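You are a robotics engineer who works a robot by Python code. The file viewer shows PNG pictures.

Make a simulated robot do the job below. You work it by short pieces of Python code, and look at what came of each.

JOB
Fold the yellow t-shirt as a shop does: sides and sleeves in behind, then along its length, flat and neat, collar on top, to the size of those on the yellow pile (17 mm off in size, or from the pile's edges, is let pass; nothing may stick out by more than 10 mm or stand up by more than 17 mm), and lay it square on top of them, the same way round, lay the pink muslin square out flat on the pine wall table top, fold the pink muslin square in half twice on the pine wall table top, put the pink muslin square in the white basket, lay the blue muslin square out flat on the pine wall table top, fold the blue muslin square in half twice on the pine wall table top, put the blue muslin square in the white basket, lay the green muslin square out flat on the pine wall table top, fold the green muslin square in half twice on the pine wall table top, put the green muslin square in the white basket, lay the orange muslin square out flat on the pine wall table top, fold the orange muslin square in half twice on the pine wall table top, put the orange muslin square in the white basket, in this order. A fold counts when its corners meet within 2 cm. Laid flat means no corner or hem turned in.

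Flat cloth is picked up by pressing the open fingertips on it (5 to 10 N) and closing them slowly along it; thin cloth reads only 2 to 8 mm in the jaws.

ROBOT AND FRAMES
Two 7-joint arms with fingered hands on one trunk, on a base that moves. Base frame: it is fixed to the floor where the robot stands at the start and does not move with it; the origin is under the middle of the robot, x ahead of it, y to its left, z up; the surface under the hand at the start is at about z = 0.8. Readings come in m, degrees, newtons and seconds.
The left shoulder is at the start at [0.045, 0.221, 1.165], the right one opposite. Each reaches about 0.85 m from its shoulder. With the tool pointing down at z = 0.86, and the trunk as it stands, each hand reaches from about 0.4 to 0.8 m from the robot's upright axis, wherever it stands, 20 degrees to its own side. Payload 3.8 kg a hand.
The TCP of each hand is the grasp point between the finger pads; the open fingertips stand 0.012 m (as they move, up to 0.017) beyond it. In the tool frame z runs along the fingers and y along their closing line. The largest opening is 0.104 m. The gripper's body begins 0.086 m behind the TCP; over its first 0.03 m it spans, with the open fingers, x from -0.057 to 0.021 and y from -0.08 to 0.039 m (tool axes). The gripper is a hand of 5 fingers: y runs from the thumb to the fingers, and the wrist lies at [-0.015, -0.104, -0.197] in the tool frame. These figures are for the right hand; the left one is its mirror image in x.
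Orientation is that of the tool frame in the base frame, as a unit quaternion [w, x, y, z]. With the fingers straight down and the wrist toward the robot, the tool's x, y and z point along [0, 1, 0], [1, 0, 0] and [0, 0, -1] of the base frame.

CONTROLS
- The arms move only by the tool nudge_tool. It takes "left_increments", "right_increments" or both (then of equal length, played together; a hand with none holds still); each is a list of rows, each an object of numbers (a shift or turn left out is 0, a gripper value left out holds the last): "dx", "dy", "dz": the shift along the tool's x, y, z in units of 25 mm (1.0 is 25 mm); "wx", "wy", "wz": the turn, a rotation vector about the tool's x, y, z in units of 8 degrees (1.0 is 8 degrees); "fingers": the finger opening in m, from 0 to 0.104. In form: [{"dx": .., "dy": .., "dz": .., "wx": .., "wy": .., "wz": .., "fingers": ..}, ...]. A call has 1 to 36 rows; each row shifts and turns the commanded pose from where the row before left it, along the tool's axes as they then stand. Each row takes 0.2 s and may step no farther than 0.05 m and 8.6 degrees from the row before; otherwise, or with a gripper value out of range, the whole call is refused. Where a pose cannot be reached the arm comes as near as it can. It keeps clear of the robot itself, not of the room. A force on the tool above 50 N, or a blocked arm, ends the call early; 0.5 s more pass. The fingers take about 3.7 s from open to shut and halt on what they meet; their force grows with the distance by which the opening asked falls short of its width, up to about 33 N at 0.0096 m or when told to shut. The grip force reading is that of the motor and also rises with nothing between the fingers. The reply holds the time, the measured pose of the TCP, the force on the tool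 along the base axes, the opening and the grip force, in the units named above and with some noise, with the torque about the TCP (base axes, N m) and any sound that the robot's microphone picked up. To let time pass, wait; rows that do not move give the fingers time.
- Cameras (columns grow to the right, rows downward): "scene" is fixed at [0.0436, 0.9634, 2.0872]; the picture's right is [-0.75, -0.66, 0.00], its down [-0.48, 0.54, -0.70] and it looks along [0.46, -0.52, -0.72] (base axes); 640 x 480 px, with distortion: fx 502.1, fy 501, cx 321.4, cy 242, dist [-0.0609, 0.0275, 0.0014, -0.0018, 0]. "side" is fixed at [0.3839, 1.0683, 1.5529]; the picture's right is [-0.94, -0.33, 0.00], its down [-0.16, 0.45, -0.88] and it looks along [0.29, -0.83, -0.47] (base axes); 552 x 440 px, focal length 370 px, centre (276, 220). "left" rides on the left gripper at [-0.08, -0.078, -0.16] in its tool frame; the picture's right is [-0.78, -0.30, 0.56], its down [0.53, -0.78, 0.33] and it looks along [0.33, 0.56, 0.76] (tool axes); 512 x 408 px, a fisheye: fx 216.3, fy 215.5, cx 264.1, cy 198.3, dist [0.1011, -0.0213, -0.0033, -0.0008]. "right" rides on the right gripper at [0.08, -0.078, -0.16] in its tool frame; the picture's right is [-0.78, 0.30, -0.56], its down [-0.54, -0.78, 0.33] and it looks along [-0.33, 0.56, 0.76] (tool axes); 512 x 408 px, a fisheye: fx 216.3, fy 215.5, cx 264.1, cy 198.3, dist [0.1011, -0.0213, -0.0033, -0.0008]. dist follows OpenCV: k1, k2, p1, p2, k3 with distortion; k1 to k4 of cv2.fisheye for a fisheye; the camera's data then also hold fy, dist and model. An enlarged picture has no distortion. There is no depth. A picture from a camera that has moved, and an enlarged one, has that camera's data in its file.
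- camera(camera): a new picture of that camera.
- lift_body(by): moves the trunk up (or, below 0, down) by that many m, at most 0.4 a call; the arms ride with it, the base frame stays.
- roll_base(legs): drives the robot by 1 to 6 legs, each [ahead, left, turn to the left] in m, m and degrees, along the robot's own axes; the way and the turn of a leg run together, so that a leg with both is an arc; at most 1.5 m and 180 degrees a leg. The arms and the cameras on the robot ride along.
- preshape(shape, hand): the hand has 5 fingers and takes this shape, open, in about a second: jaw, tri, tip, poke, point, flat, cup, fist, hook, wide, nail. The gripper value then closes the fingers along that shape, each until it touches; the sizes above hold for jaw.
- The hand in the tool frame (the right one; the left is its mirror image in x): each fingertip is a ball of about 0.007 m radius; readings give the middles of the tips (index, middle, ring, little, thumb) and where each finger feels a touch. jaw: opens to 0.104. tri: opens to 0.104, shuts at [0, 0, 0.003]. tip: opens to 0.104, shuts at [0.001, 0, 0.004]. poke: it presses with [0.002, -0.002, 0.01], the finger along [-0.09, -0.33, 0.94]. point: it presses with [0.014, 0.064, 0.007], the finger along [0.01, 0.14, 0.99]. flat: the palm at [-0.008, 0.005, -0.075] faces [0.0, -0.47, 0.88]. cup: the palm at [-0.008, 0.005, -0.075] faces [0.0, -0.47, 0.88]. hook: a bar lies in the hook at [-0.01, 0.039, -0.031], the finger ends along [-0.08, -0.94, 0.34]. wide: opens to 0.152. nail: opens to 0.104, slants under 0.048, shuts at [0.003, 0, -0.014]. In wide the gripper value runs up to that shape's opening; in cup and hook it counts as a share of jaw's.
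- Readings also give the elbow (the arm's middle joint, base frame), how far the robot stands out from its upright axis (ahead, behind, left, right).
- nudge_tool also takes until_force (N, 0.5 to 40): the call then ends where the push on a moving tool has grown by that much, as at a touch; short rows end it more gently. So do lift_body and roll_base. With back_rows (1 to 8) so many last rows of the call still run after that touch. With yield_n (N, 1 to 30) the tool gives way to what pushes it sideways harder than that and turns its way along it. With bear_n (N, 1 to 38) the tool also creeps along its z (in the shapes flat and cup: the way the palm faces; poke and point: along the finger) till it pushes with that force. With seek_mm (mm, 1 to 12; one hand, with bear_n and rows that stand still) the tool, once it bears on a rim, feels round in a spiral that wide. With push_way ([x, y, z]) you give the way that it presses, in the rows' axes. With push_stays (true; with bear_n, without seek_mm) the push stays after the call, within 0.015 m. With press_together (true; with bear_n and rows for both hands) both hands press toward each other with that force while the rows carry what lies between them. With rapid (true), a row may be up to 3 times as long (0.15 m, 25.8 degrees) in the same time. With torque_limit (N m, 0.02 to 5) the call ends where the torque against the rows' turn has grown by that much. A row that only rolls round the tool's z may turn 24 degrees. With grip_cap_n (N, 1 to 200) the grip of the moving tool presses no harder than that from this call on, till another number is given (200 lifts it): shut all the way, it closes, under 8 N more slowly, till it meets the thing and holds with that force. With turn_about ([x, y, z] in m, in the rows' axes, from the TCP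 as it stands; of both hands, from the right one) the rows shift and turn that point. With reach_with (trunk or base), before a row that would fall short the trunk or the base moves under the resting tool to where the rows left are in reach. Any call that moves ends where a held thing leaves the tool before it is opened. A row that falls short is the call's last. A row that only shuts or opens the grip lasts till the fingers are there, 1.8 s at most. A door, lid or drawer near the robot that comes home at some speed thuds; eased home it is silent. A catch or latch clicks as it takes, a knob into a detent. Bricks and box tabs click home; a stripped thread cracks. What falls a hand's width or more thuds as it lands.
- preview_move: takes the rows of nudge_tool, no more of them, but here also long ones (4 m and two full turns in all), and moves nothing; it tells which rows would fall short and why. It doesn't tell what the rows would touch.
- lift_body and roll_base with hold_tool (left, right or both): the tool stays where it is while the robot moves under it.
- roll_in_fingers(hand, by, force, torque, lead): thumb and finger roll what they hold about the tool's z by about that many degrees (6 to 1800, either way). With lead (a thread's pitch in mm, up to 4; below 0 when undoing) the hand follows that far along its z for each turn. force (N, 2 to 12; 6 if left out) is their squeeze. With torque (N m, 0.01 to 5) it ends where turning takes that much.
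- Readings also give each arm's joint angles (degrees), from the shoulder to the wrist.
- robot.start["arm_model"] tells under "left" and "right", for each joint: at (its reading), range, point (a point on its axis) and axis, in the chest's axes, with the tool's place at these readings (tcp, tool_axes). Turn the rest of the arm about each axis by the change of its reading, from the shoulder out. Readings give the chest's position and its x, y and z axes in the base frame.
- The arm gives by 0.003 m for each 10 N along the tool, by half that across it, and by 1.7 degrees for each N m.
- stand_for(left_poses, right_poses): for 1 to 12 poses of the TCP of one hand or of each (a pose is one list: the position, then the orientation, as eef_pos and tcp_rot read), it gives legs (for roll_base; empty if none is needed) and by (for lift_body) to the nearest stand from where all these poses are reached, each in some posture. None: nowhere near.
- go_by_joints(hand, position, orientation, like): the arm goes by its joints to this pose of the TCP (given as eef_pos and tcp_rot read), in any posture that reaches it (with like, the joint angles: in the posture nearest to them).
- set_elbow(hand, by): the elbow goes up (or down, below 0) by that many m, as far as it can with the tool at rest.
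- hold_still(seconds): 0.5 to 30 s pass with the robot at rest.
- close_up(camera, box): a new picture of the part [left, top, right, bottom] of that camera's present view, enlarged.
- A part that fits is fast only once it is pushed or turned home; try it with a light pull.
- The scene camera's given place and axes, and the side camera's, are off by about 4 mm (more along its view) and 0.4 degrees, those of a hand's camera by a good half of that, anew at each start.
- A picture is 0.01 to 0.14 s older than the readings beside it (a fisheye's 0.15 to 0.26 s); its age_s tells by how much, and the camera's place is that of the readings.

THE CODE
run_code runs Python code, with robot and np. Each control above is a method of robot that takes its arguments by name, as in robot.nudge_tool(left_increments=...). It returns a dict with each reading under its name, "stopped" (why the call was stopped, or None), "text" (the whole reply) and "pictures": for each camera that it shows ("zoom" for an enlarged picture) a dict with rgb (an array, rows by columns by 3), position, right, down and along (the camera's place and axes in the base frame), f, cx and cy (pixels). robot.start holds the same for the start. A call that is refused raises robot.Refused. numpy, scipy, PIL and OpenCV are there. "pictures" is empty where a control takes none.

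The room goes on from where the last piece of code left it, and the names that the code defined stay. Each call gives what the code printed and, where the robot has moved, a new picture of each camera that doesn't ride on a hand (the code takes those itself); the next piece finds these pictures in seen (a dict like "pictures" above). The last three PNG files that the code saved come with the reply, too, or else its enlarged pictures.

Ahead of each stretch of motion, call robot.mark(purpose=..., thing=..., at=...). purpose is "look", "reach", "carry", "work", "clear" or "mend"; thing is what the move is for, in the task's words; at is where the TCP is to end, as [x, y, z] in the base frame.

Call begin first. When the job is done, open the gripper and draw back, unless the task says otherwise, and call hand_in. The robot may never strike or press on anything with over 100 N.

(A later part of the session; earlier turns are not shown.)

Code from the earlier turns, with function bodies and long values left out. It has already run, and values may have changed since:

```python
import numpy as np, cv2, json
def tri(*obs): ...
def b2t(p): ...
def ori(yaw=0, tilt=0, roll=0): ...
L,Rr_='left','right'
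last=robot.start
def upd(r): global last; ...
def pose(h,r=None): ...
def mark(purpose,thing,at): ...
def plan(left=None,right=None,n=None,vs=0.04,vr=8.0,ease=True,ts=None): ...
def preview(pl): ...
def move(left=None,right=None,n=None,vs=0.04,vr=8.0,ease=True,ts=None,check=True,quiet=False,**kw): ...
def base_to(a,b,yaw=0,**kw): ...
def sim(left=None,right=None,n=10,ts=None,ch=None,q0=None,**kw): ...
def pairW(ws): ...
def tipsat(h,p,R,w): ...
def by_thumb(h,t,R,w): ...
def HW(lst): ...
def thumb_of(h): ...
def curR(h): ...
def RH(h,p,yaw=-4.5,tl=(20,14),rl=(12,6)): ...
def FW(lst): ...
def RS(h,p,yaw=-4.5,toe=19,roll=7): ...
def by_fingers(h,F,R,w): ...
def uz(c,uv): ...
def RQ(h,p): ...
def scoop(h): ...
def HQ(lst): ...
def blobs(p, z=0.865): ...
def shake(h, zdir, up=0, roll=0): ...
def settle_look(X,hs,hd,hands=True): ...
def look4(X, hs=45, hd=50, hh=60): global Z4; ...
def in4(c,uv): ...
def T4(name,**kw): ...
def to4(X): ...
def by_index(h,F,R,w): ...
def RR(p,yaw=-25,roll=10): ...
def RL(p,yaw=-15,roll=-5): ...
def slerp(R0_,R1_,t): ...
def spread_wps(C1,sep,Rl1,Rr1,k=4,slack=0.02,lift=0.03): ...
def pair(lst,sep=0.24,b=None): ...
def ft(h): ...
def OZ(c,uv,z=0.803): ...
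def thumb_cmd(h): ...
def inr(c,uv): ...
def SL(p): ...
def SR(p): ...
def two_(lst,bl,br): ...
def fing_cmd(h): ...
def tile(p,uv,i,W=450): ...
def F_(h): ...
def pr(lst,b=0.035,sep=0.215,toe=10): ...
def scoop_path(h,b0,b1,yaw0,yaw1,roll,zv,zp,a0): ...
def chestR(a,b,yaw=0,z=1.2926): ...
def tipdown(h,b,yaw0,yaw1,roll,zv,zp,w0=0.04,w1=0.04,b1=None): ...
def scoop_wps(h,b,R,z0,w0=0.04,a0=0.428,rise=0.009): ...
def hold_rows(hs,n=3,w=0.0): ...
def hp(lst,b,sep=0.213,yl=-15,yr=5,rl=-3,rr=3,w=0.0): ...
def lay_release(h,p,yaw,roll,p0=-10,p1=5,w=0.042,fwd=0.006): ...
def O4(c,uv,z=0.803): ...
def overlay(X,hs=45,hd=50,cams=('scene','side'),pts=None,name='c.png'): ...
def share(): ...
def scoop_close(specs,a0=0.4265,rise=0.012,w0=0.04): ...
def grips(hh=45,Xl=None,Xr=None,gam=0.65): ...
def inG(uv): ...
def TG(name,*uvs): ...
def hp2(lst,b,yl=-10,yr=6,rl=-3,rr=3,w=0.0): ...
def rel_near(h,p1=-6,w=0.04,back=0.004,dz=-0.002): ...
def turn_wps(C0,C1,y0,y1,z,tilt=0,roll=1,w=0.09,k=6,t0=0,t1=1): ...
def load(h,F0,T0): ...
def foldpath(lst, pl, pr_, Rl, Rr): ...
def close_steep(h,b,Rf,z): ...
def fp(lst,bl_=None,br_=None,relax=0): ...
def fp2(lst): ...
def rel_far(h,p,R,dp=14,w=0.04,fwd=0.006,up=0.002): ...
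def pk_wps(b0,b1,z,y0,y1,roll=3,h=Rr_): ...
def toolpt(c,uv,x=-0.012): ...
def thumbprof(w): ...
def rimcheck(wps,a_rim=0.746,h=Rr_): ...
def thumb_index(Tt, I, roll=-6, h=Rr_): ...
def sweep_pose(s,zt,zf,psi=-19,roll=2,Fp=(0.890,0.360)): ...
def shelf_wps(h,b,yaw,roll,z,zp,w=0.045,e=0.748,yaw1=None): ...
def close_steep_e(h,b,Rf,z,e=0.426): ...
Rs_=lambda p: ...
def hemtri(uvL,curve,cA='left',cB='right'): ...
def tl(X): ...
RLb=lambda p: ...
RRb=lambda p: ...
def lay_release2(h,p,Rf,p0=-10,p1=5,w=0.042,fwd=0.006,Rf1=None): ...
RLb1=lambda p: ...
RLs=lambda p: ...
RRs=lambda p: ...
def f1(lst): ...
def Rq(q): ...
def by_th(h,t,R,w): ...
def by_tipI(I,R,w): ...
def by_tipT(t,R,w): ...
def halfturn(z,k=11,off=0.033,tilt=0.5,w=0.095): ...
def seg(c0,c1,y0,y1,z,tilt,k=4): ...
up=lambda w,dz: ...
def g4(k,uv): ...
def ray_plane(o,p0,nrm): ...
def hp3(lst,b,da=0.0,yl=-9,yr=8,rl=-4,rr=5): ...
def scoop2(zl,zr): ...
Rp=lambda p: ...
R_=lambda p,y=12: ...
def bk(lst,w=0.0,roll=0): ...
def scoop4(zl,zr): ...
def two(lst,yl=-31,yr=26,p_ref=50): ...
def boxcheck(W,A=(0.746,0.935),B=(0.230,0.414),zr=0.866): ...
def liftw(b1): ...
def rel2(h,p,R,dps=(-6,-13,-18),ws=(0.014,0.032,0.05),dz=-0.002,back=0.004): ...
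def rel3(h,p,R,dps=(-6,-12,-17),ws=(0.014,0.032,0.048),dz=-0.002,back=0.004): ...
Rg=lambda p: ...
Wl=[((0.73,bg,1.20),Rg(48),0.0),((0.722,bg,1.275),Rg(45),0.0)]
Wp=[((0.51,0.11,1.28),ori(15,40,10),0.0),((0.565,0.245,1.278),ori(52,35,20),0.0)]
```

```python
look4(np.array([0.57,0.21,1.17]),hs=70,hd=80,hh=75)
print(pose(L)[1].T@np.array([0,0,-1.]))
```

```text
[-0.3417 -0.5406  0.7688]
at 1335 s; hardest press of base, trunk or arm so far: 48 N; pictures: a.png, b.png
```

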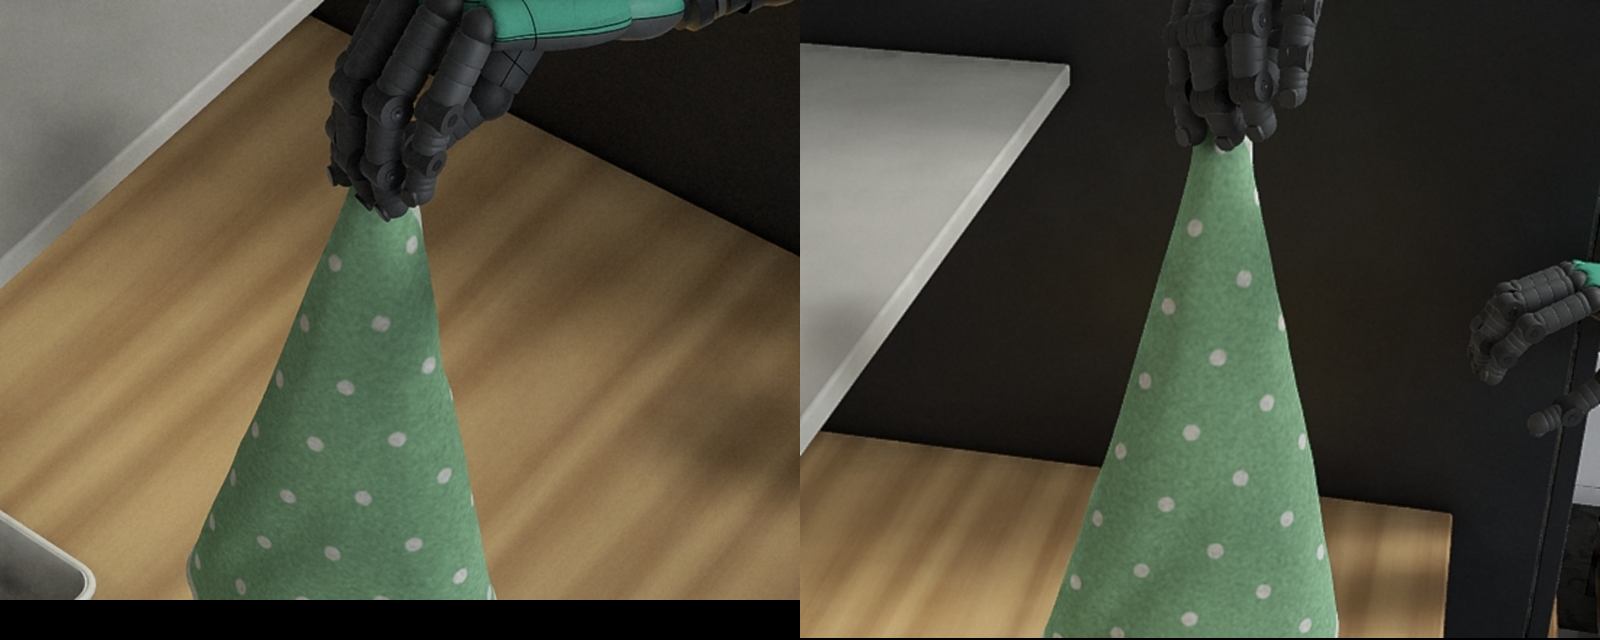

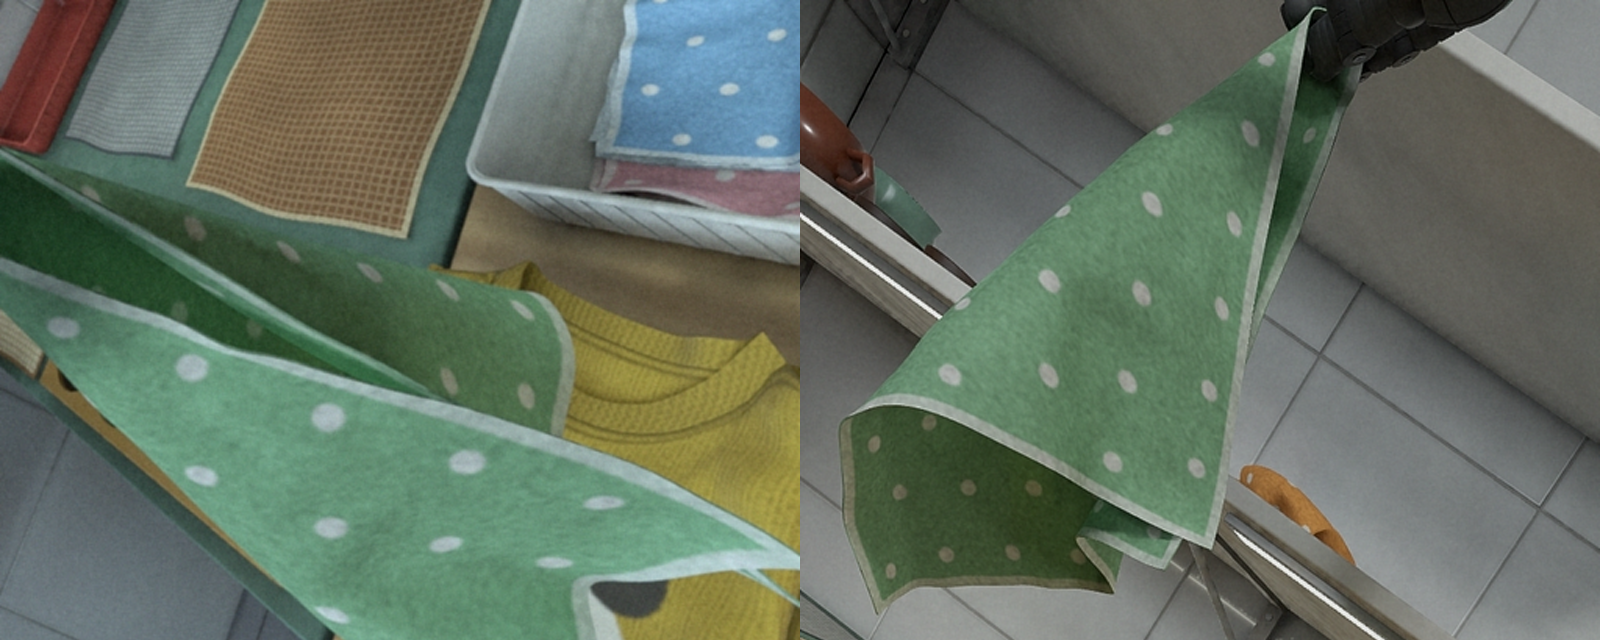

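```python
Rs=shake(Rr_,62,-10,-8)
WL=[((0.565,0.245,1.278),ori(32,32,-14),0.0)]
WR=[((0.45,-0.06,1.02),slerp(ori(24,47,0),Rs,0.55),0.047),((0.50,0.07,1.065),Rs,0.048)]
sim(left=WL,right=WR,n=14)
print(preview(plan(WL,WR,n=16))[:300])
```

```text
err {'left': 0, 'right': 0} arm-arm (0.224, 'wrist', 'cam', 13) {}
   left [  74.   19.  -50.   94.   -1. -101.   73.] sw55 E [0.23 0.41 1.21]
   right [ 12.  25. -26. 107.   9. -18.  96.] sw32 E [ 0.03 -0.21  1.02]
every row is in reach
at 1335 s; hardest press of base, trunk or arm so far: 48 N; pictures: scene, side
```

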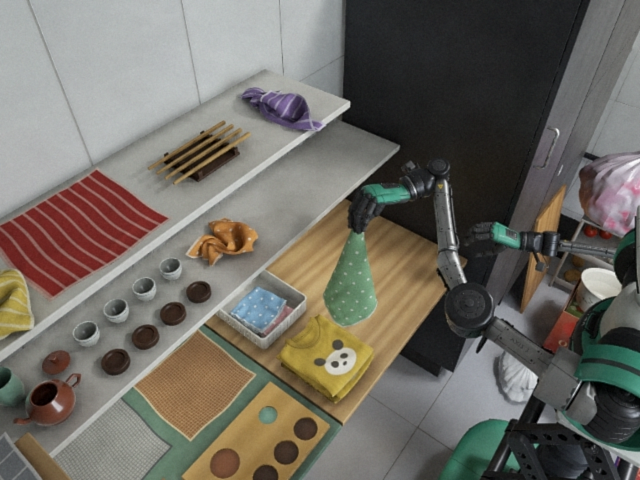

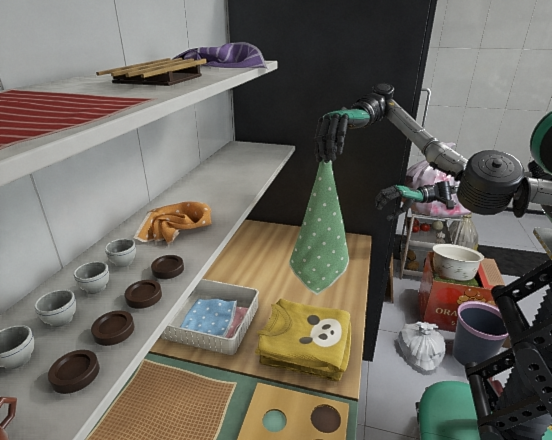

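```python
mark('reach','green muslin square',(0.50,0.07,1.065))
move(left=WL,right=WR,n=16)
upd(robot.hold_still(seconds=1.0))
look4(np.array([0.555,0.20,1.09]),hs=80,hd=90,hh=90)
```

```text
t 1339.1 base [-0.064  0.118] 0.45 chest z 1.278
  left [0.5659 0.2454 1.2782] ytr [ 31.8  31.8 -14.2] w 0.0 g 13.8 F [-0.6  0.5  1. ] E [0.23 0.41 1.21] sw53 [  73   18  -49   94   -1 -101   72]
  right [0.4999 0.071  1.0653] ytr [10.8 37.7 77. ] w 0.0469 g 0.1 F [ 0.2 -0.8  0.3] E [ 0.03 -0.22  1.02] sw32 [ 12  25 -26 107  10 -18  95]
at 1340 s; hardest press of base, trunk or arm so far: 48 N; pictures: scene, side, a.png, b.png
```

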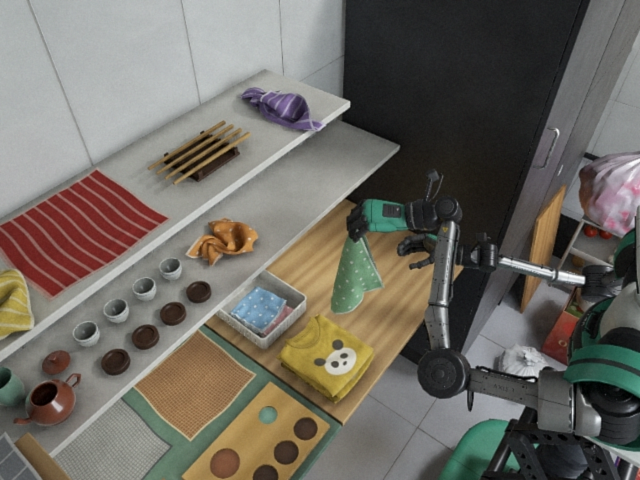

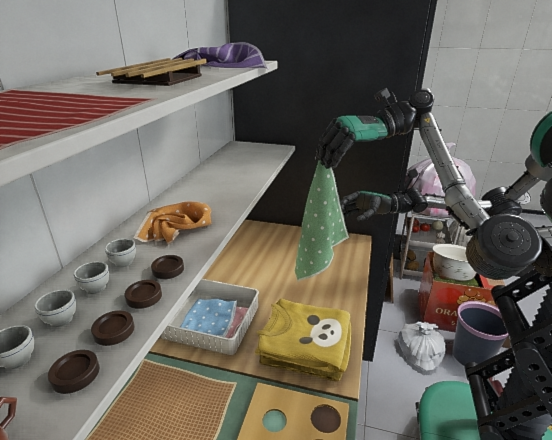

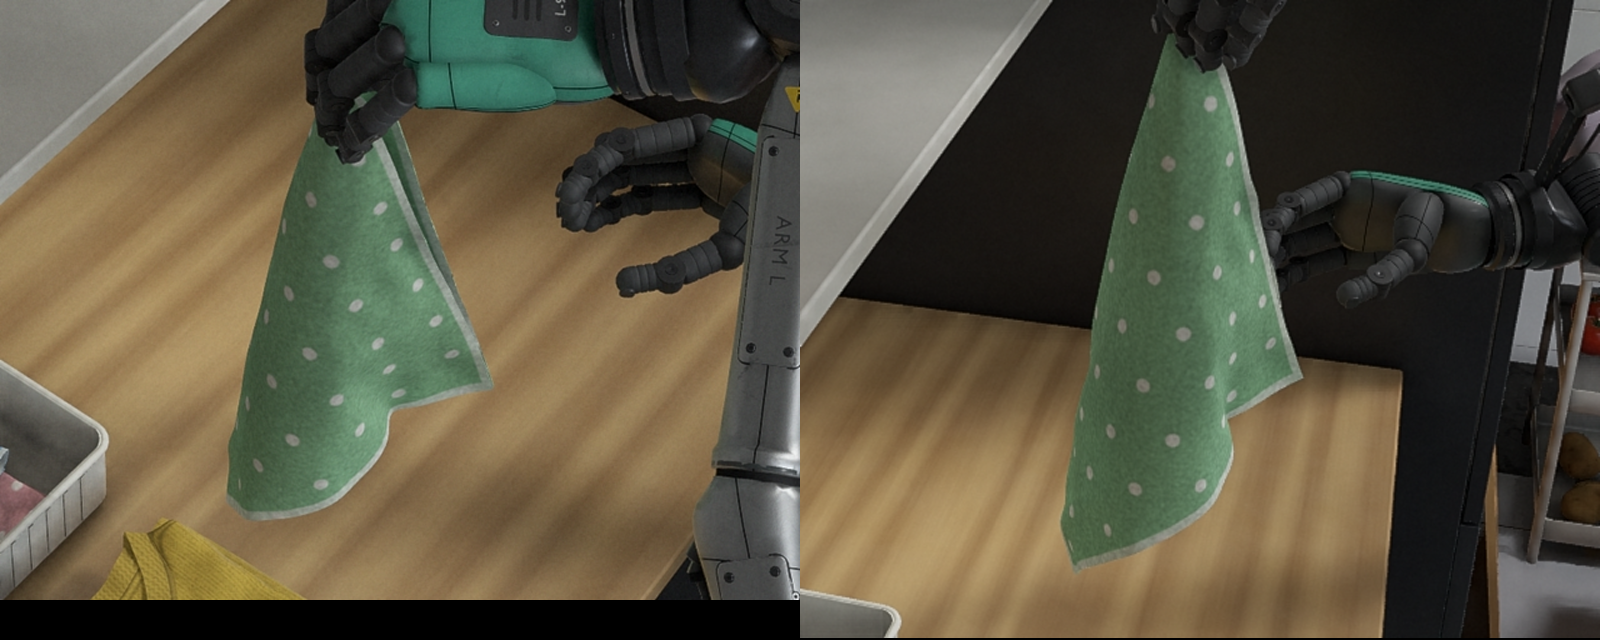

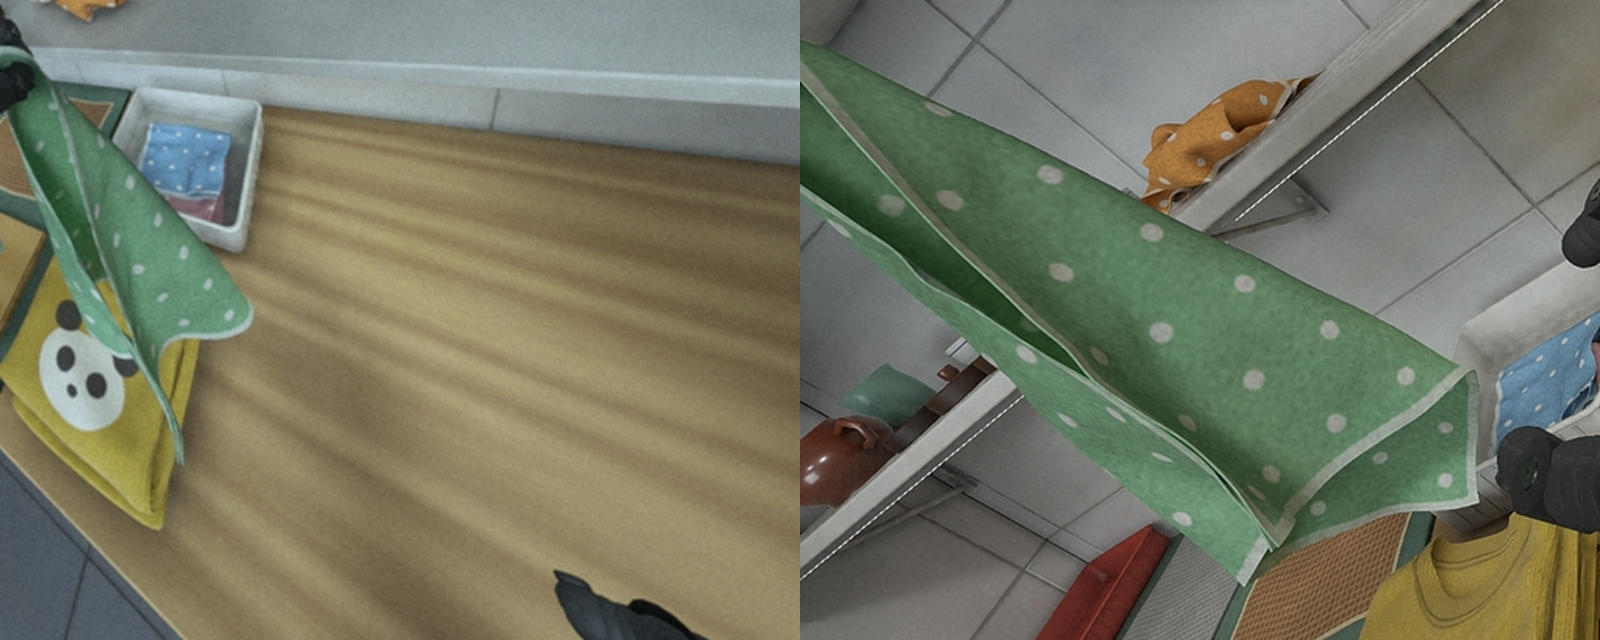

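```python
look4(np.array([0.535,0.21,1.15]),hs=55,hd=55,hh=100)
```

```text
at 1340 s; hardest press of base, trunk or arm so far: 48 N; pictures: a.png, b.png
```

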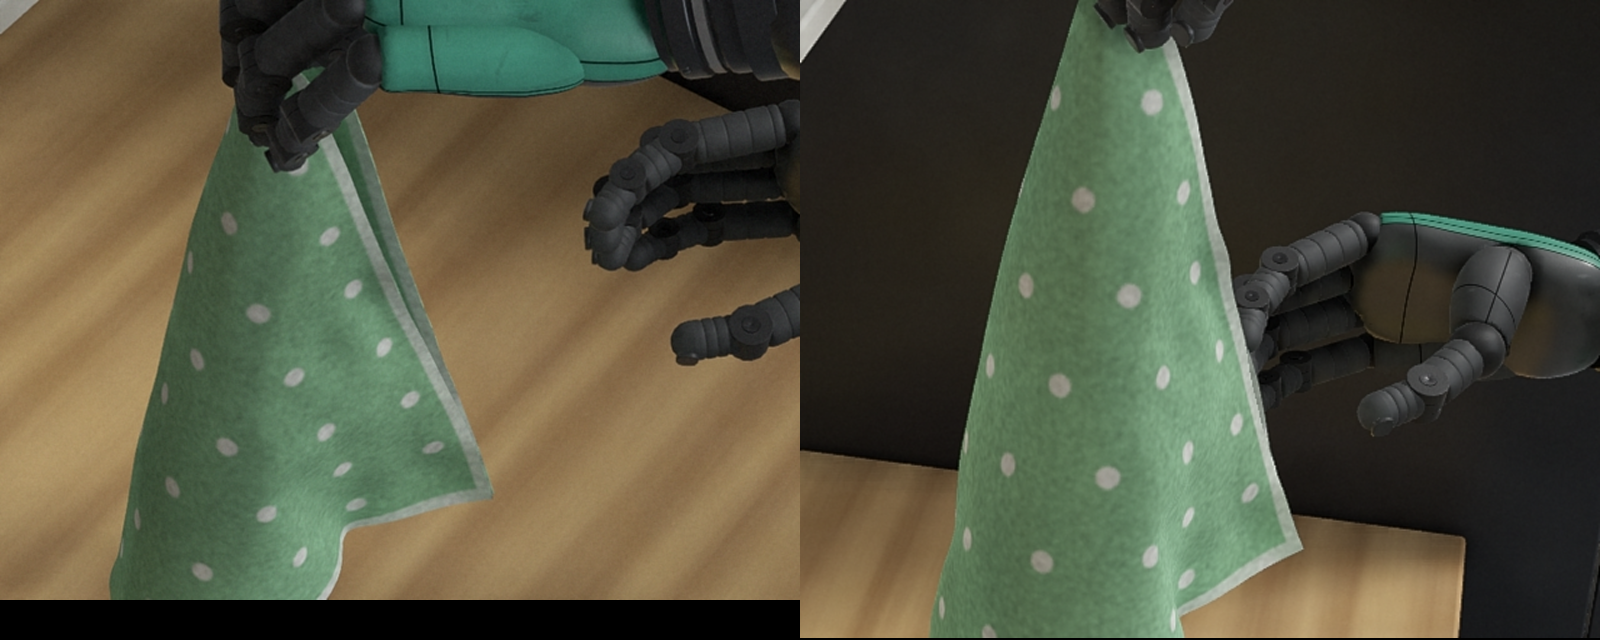

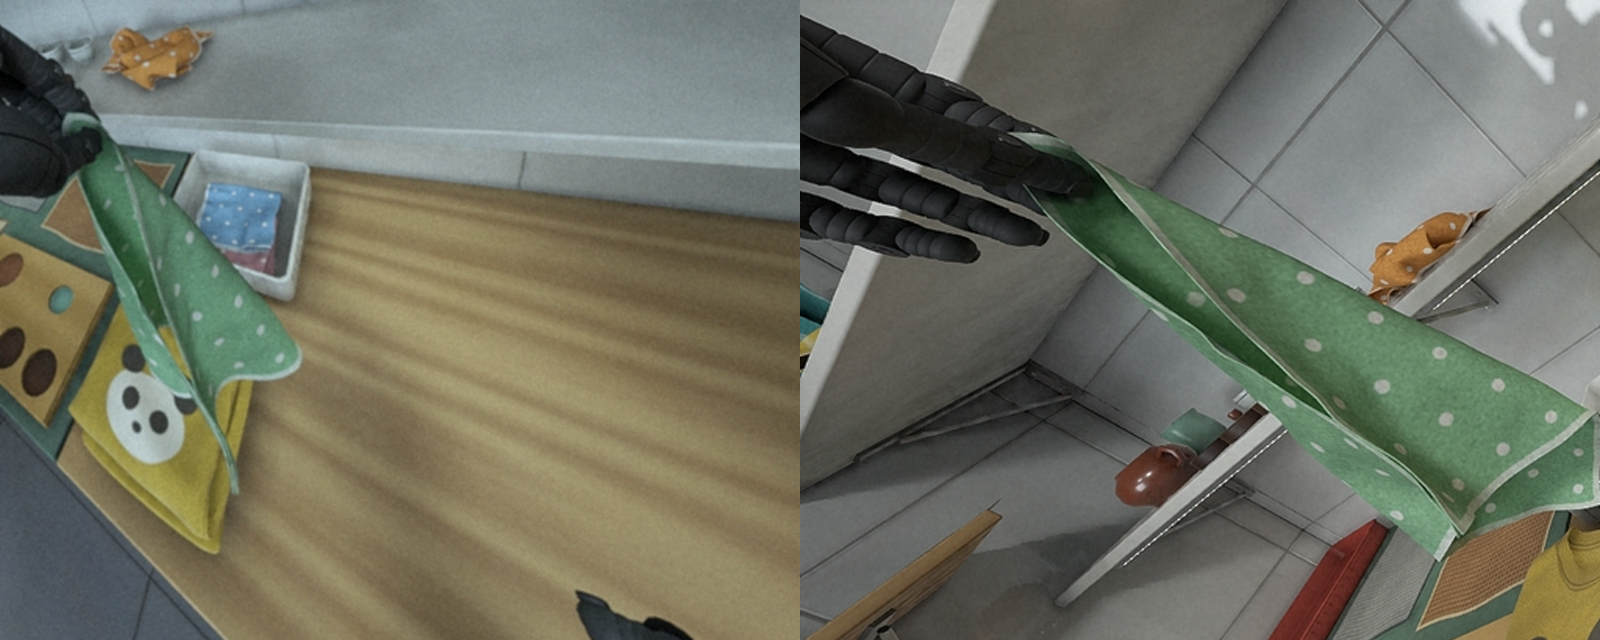

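```python
T4('corner',scene=(493,497),side=(1302,548),right=(1458,535),left=(237,494))
def curve3(cA,ptsA,cB,ptsB):
    # match each point of A with the best point on B's polyline
    pb=np.array(ptsB,float); s=np.linspace(0,len(pb)-1,200); PB=np.stack([np.interp(s,np.arange(len(pb)),pb[:,k]) for k in (0,1)],1)
    out=[]
    for uv in ptsA:
        best=None
        for q_ in PB:
            X,rs=tri(in4(cA,uv),in4(cB,q_)); e_=sum(np.linalg.norm(r_) for r_ in rs)
            if best is None or e_<best[0]: best=(e_,X)
        out.append(best[1]); print(uv,best[1].round(4),round(best[0],1))
    return np.array(out)
print('near hem'); HN=curve3('right',[(1060,225),(1120,278),(1180,322),(1240,368),(1300,402),(1360,440),(1420,490)],'scene',[(325,135),(355,200),(385,270),(425,345),(465,420),(493,497)])
print('far hem'); HF=curve3('right',[(1110,185),(1160,240),(1210,295),(1260,350),(1320,405),(1380,447)],'scene',[(345,90),(372,165),(400,245),(430,325),(465,410),(493,497)])
```

```text
corner [0.4932 0.1968 1.0606] [array([3.7, 0.9]), array([ 4.3, -1.5]), array([ 4.2, -1.6]), array([-3. , -5.4])]
near hem
(1060, 225) [0.5443 0.2546 1.2662] 7.5
(1120, 278) [0.5365 0.2478 1.2365] 0.2
(1180, 322) [0.5298 0.24   1.2074] 0.3
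(1240, 368) [0.5218 0.2313 1.177 ] 0.4
(1300, 402) [0.5175 0.2208 1.1499] 0.6
(1360, 440) [0.5114 0.2104 1.1207] 0.5
(1420, 490) [0.502  0.2022 1.0873] 0.5
far hem
(1110, 185) [0.5533 0.229  1.2634] 14.0
(1160, 240) [0.5466 0.2262 1.2375] 0.2
(1210, 295) [0.5364 0.2229 1.2074] 0.2
(1260, 350) [0.526  0.2194 1.1771] 0.4
(1320, 405) [0.5162 0.2131 1.1434] 0.2
(1380, 447) [0.5099 0.2047 1.1128] 0.2
at 1340 s; hardest press of base, trunk or arm so far: 48 N; pictures: none, as the robot has not moved
```

```python
u=np.array([np.cos(np.radians(28)),np.sin(np.radians(28)),0])
G=np.array([0.5325,0.2305,1.203])
for psi,up in ((62,-10),(60,5),(58,15),(52,15),(60,25)):
    R1=shake(Rr_,psi,up,-8); w_=0.047
    W=[by_thumb(Rr_,G-0.035*u+np.array([0,0,-0.005]),R1,w_),by_thumb(Rr_,G+0.018*u,R1,w_),by_thumb(Rr_,(0.519,0.211,1.08),shake(Rr_,60,-14,-8),w_)]
    print(psi,up); sim(right=W,n=18)
print(tipsat(Rr_,*W[1]).round(3)); print(tipsat(L,*pose(L),0.0).round(3))
```

```text
62 -10
err {'right': 0.0002} arm-arm (0.023, 'flange', 'cam', 11) {}
   right [ 24.   3. -32.  93.  -9. -29.  97.] sw15 E [ 0.09 -0.1   1.02]
60 5
err {'right': 0.0002} arm-arm (0.057, 'flange', 'cam', 12) {('right', 'body'): (-0.005, 'elbow', 9)}
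   right [ 23.   0. -29.  93.  -7. -29.  92.] sw11 E [ 0.09 -0.09  1.01]
58 15
err {'right': 0} arm-arm (0.077, 'flange', 'cam', 13) {('right', 'body'): (-0.046, 'elbow', 8)}
   right [ 22.  -1. -28.  93.  -6. -28.  89.] sw9 E [ 0.08 -0.08  1.01]
52 15
err {'right': 0.0001} arm-arm (0.074, 'flange', 'cam', 13) {('right', 'body'): (-0.068, 'elbow', 8)}
   right [ 34.  14. -46.  93. -17. -32. 124.] sw35 E [ 0.13 -0.15  1.04]
60 25
err {'right': 0} arm-arm (0.094, 'flange', 'cam', 13) {('right', 'body'): (-0.048, 'elbow', 7)}
   right [ 22.  -2. -27.  93.  -5. -28.  87.] sw8 E [ 0.08 -0.08  1.01]
[[0.599 0.205 1.217]
 [0.604 0.21  1.202]
 [0.609 0.211 1.185]
 [0.606 0.204 1.165]
 [0.548 0.239 1.203]]
[[0.576 0.244 1.28 ]
 [0.567 0.258 1.276]
 [0.557 0.273 1.276]
 [0.54  0.283 1.284]
 [0.562 0.241 1.273]]
at 1340 s; hardest press of base, trunk or arm so far: 48 N; pictures: none, as the robot has not moved
```

```python
for psi,up,ro in ((62,-10,-25),(62,-10,-35),(60,-15,-35),(66,-10,-30),(62,-20,-30)):
    R1=shake(Rr_,psi,up,ro); w_=0.047
    W=[by_thumb(Rr_,G-0.035*u+np.array([0,0,-0.005]),R1,w_),by_thumb(Rr_,G+0.018*u,R1,w_),by_thumb(Rr_,(0.519,0.211,1.08),shake(Rr_,62,-15,-12),w_)]
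    print(psi,up,ro); e,aa,wo,q=sim(right=W,n=18); print(wo[(Rr_,'body')]); print(tipsat(Rr_,*W[1]).round(3)[[0,3]])
```

```text
62 -10 -25
err {'right': 0.0002} arm-arm (0.034, 'flange', 'cam', 12) {}
   right [ 26.   5. -32.  92.  -4. -26.  92.] sw18 E [ 0.1  -0.11  1.02]
(0.05, 'elbow', 17)
[[0.599 0.22  1.234]
 [0.605 0.187 1.193]]
62 -10 -35
err {'right': 0.0002} arm-arm (0.043, 'flange', 'cam', 12) {}
   right [ 26.   4. -32.  92.  -3. -26.  90.] sw17 E [ 0.1  -0.11  1.02]
(0.047, 'elbow', 17)
[[0.594 0.225 1.243]
 [0.607 0.189 1.206]]
60 -15 -35
err {'right': 0.0002} arm-arm (0.03, 'flange', 'cam', 12) {}
   right [ 26.   5. -32.  92.  -4. -26.  91.] sw17 E [ 0.1  -0.11  1.02]
(0.049, 'elbow', 17)
[[0.596 0.226 1.242]
 [0.606 0.187 1.208]]
66 -10 -30
err {'right': 0} arm-arm (0.041, 'flange', 'cam', 12) {}
   right [ 26.   4. -32.  92.  -4. -26.  91.] sw17 E [ 0.1  -0.11  1.02]
(0.048, 'elbow', 17)
[[0.598 0.226 1.238]
 [0.61  0.192 1.2  ]]
62 -20 -30
err {'right': 0} arm-arm (0.013, 'flange', 'cam', 11) {}
   right [ 26.   5. -33.  92.  -5. -26.  93.] sw19 E [ 0.1  -0.11  1.02]
(0.053, 'elbow', 17)
[[0.6   0.228 1.236]
 [0.606 0.188 1.203]]
at 1340 s; hardest press of base, trunk or arm so far: 48 N; pictures: none, as the robot has not moved
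```

```python
T4('far fold',left=(301,360),right=(1592,408)); T4('waist',left=(220,384),right=(1474,510))
R1=shake(Rr_,62,-10,-28); w_=0.047
Wpre=by_thumb(Rr_,G-0.028*u+np.array([0,0,-0.004]),R1,w_)
mark('reach','green muslin square',Wpre[0])
move(right=[Wpre],n=10)
look4(G,hs=40,hd=45,hh=70)
print(tipsat(Rr_,*pose(Rr_),w_).round(4))
```

```text
far fold [0.5882 0.172  1.0284] [array([ 1.6, -0.6]), array([-1.3,  1.7])]
waist [0.5352 0.2247 1.0456] [array([-5.3,  4.1]), array([ 6.2, -8.2])]
t 1342.9 base [-0.064  0.118] 0.45 chest z 1.278
  left [0.5659 0.245  1.2783] ytr [ 31.7  31.9 -14.1] w 0.0 g 14.3 F [-0.7  0.5  0.9] E [0.23 0.41 1.21] sw53 [  73   18  -49   94   -1 -101   72]
  right [0.5329 0.2034 1.2148] ytr [44.  69.8 60.4] w 0.0469 g 0.1 F [ 0.1 -0.6  0.2] E [ 0.13 -0.12  1.04] sw23 [ 33   7 -34 100  -3 -25  86]
[[0.558 0.198 1.233]
 [0.563 0.192 1.219]
 [0.568 0.182 1.205]
 [0.565 0.164 1.194]
 [0.508 0.216 1.2  ]]
at 1343 s; hardest press of base, trunk or arm so far: 48 N; pictures: scene, side, a.png, b.png
```

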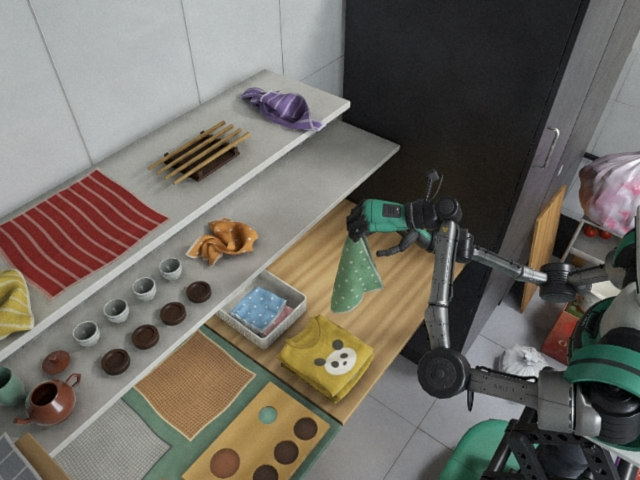

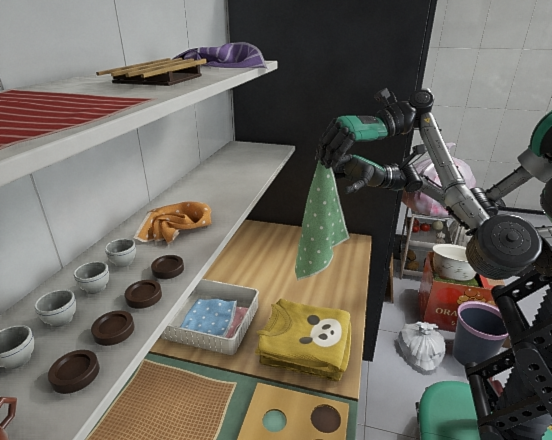

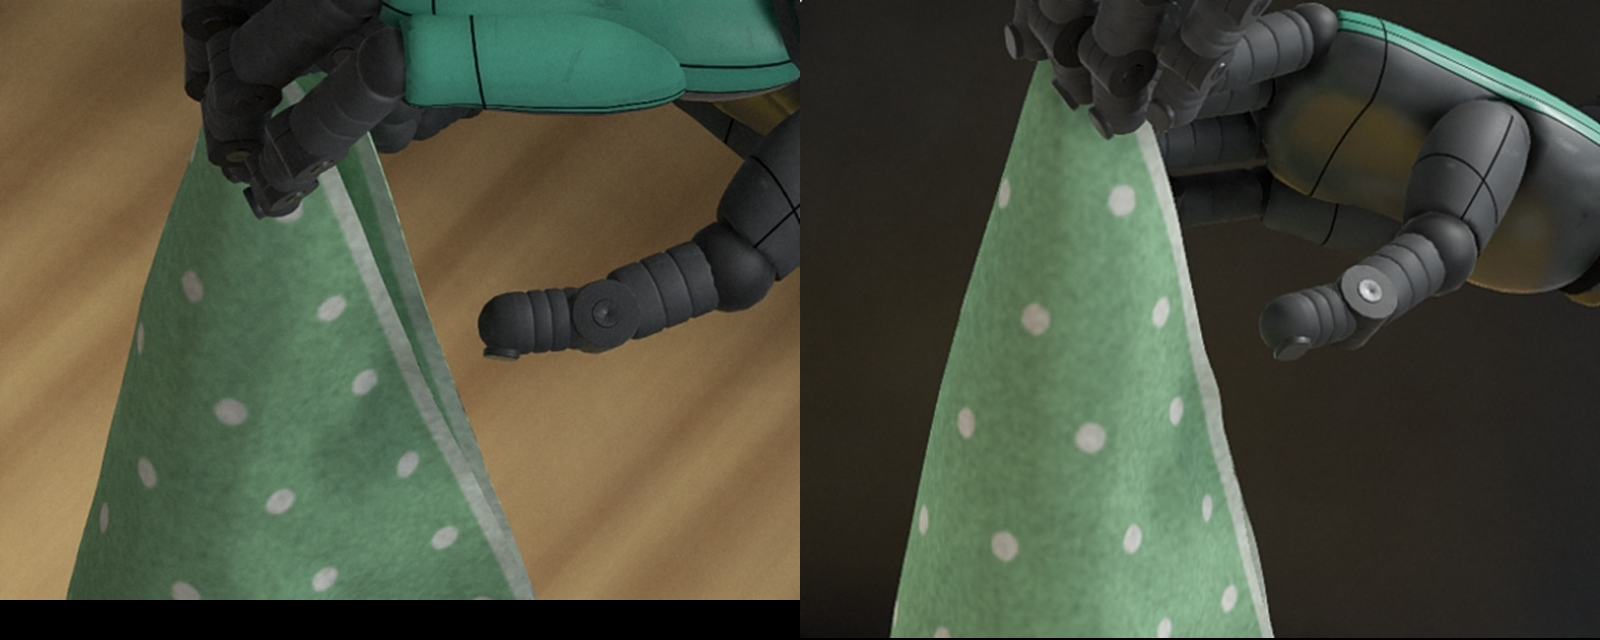

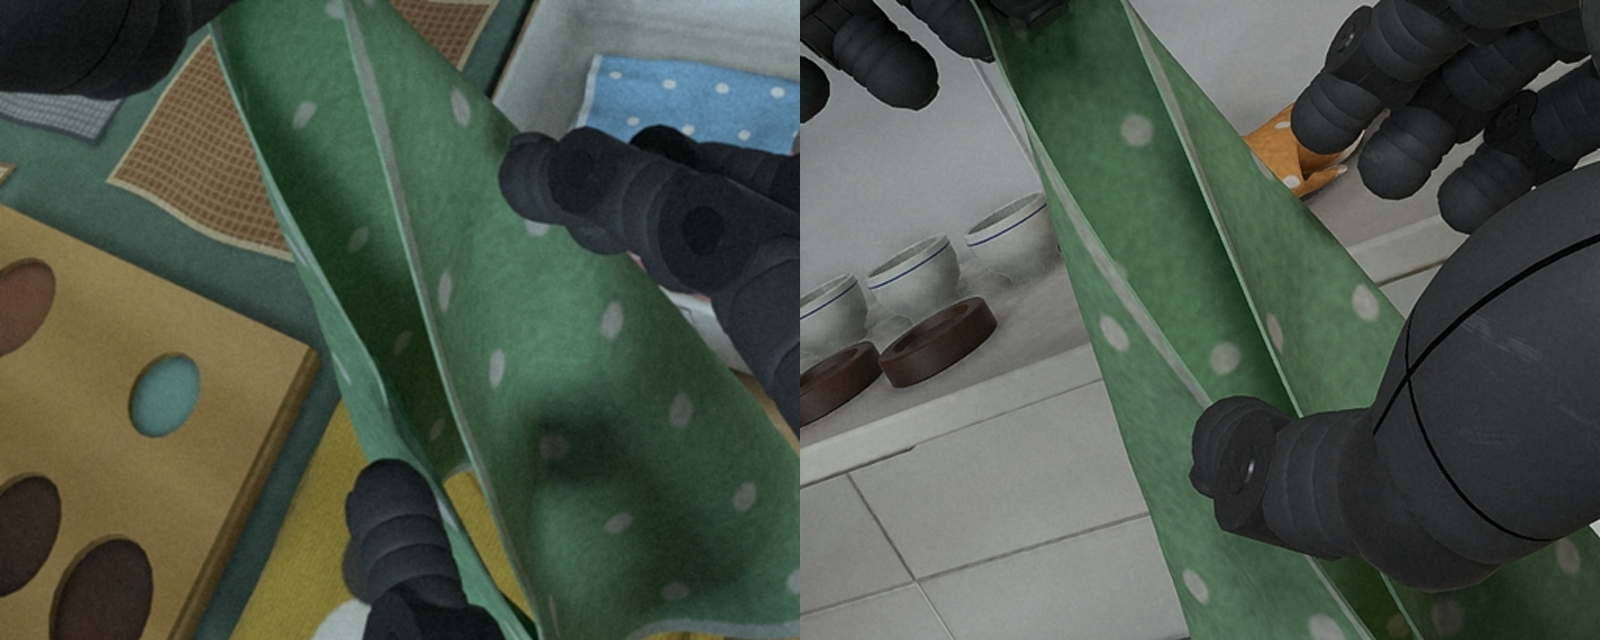

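```python
Xt=T4('thumb',scene=(505,320),side=(1288,325),left=(388,497),right=(1232,440))
print('near'); HN=curve3('right',[(1060,190),(1110,270),(1160,338),(1200,395)],'left',[(215,30),(245,125),(285,225),(335,310),(375,370),(390,420),(440,490)])
print('far'); HF=curve3('right',[(1180,125),(1215,215),(1255,320),(1295,405)],'left',[(350,10),(380,130),(405,250),(435,360),(470,450),(500,520)])
```

```text
thumb [0.5111 0.2181 1.2   ] [array([4. , 4.5]), array([ 1.2, -1.1]), array([-4.9, -9.3]), array([ 7.5, -0.6])]
near
(1060, 190) [0.551  0.2544 1.243 ] 0.2
(1110, 270) [0.5401 0.2455 1.2267] 0.2
(1160, 338) [0.5348 0.2393 1.2124] 0.4
(1200, 395) [0.5328 0.2364 1.1999] 0.2
far
(1180, 125) [0.5695 0.2337 1.2425] 0.2
(1215, 215) [0.5604 0.2313 1.224 ] 0.2
(1255, 320) [0.5478 0.2272 1.2046] 0.2
(1295, 405) [0.5374 0.2222 1.1901] 0.1
at 1343 s; hardest press of base, trunk or arm so far: 48 N; pictures: none, as the robot has not moved
```

```python
Win=[by_thumb(Rr_,(0.536,0.2295,1.207),R1,w_),by_thumb(Rr_,(0.551,0.239,1.205),R1,w_)]
mark('reach','green muslin square',Win[-1][0])
move(right=Win,n=7)
look4(G,hs=45,hd=50,hh=80)
```

```text
t 1345.5 base [-0.064  0.118] 0.45 chest z 1.278
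  left [0.5659 0.2451 1.2783] ytr [ 31.7  31.9 -14.1] w 0.0 g 14.2 F [-0.7  0.5  1. ] E [0.23 0.41 1.21] sw53 [  73   18  -49   94   -1 -101   72]
  right [0.5748 0.2268 1.22  ] ytr [44.5 69.9 60.6] w 0.0469 g 0.0 F [ 0.1 -0.7  0.1] E [ 0.16 -0.1   1.07] sw23 [ 41   2 -34  87  -2 -21  86]
at 1347 s; hardest press of base, trunk or arm so far: 48 N; pictures: scene, side, a.png, b.png
```

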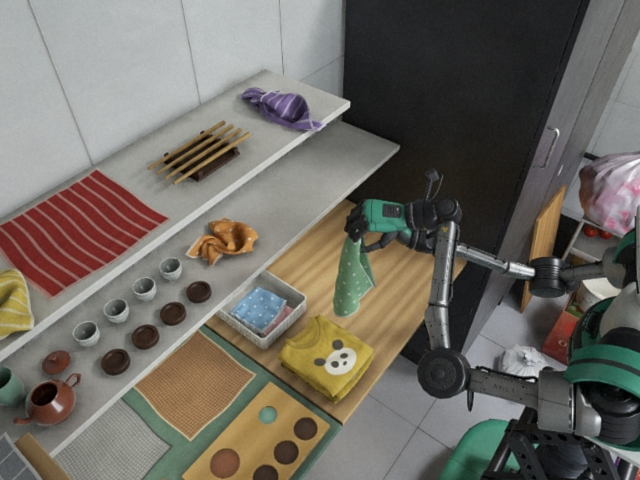

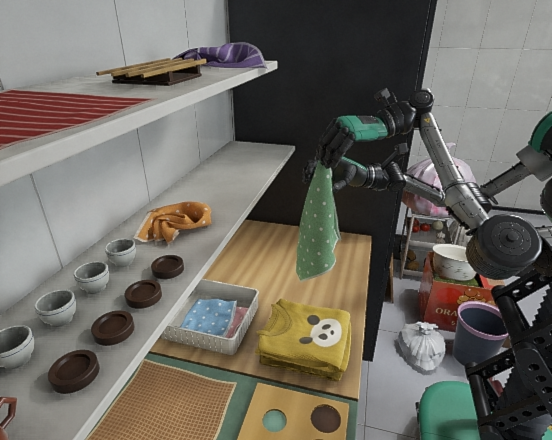

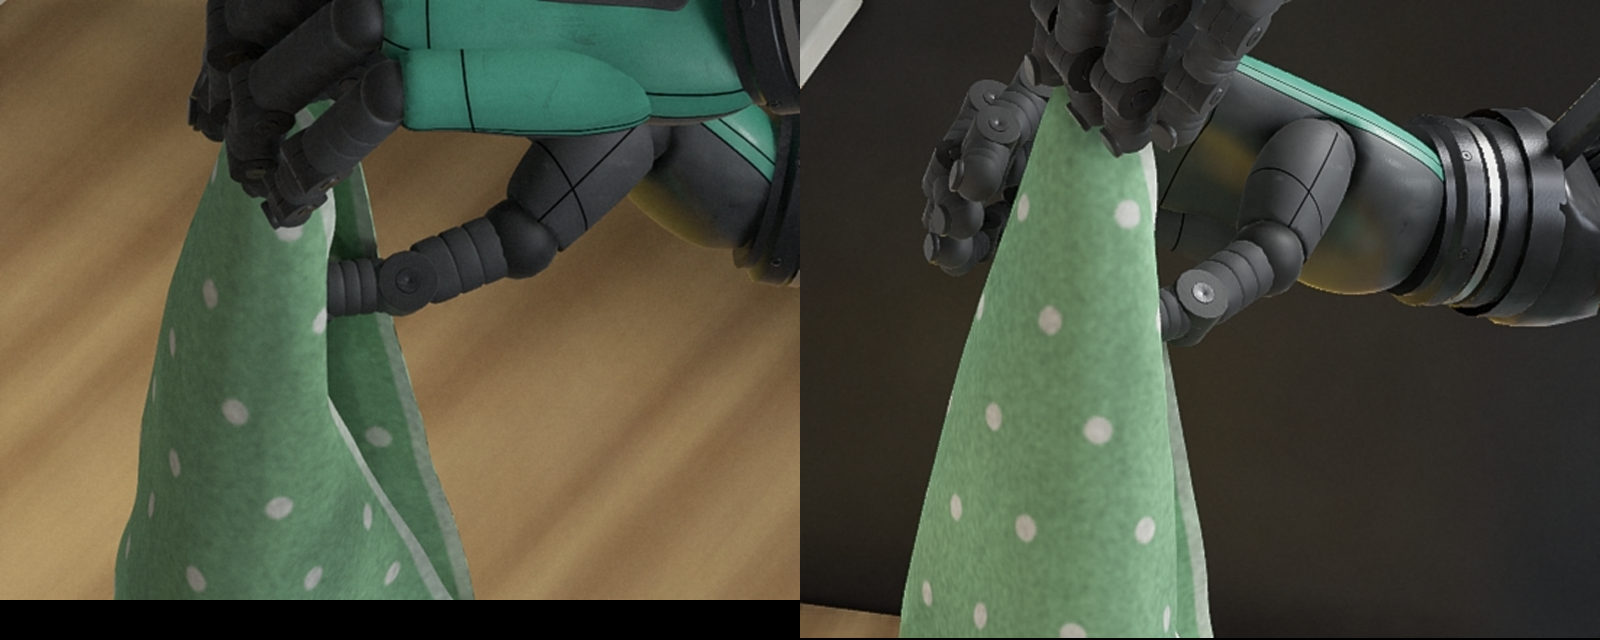

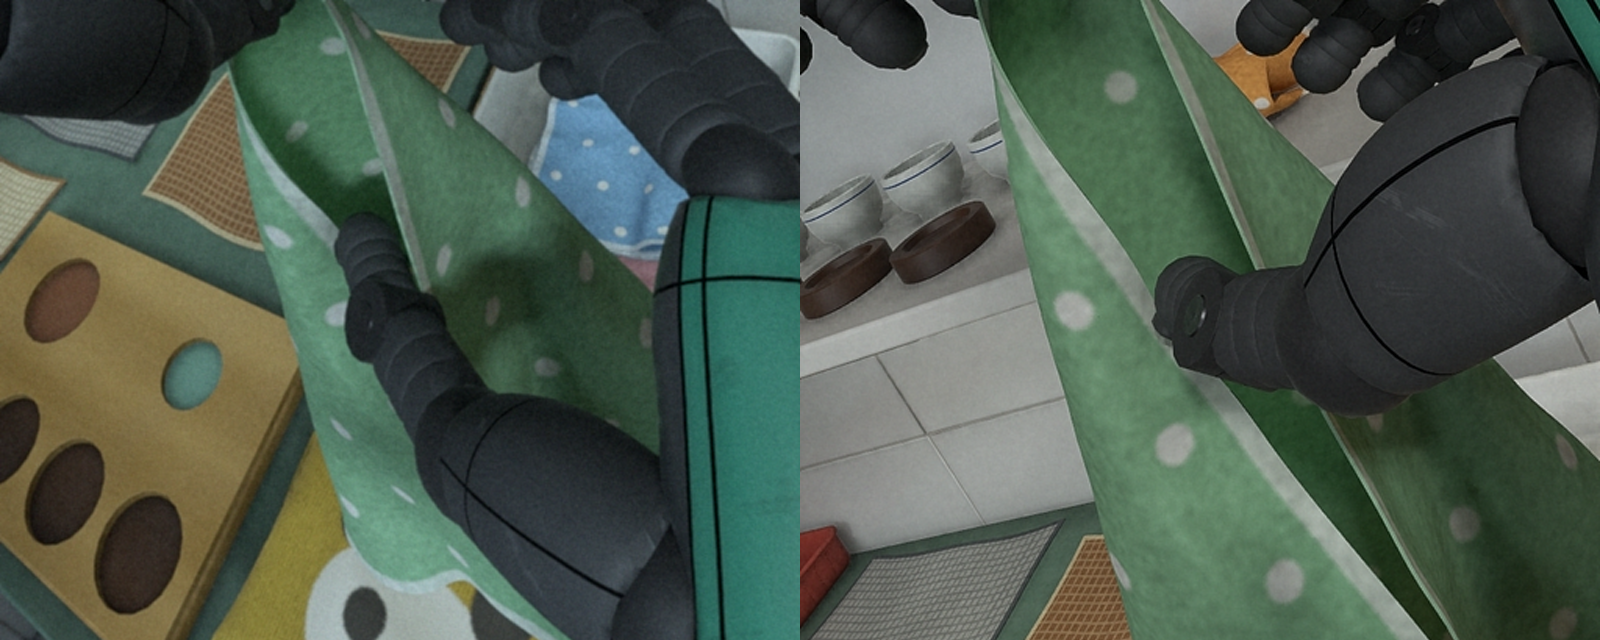

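```python
look4(np.array([0.535,0.215,1.11]),hs=55,hd=60,hh=90)
```

```text
at 1347 s; hardest press of base, trunk or arm so far: 48 N; pictures: a.png, b.png
```

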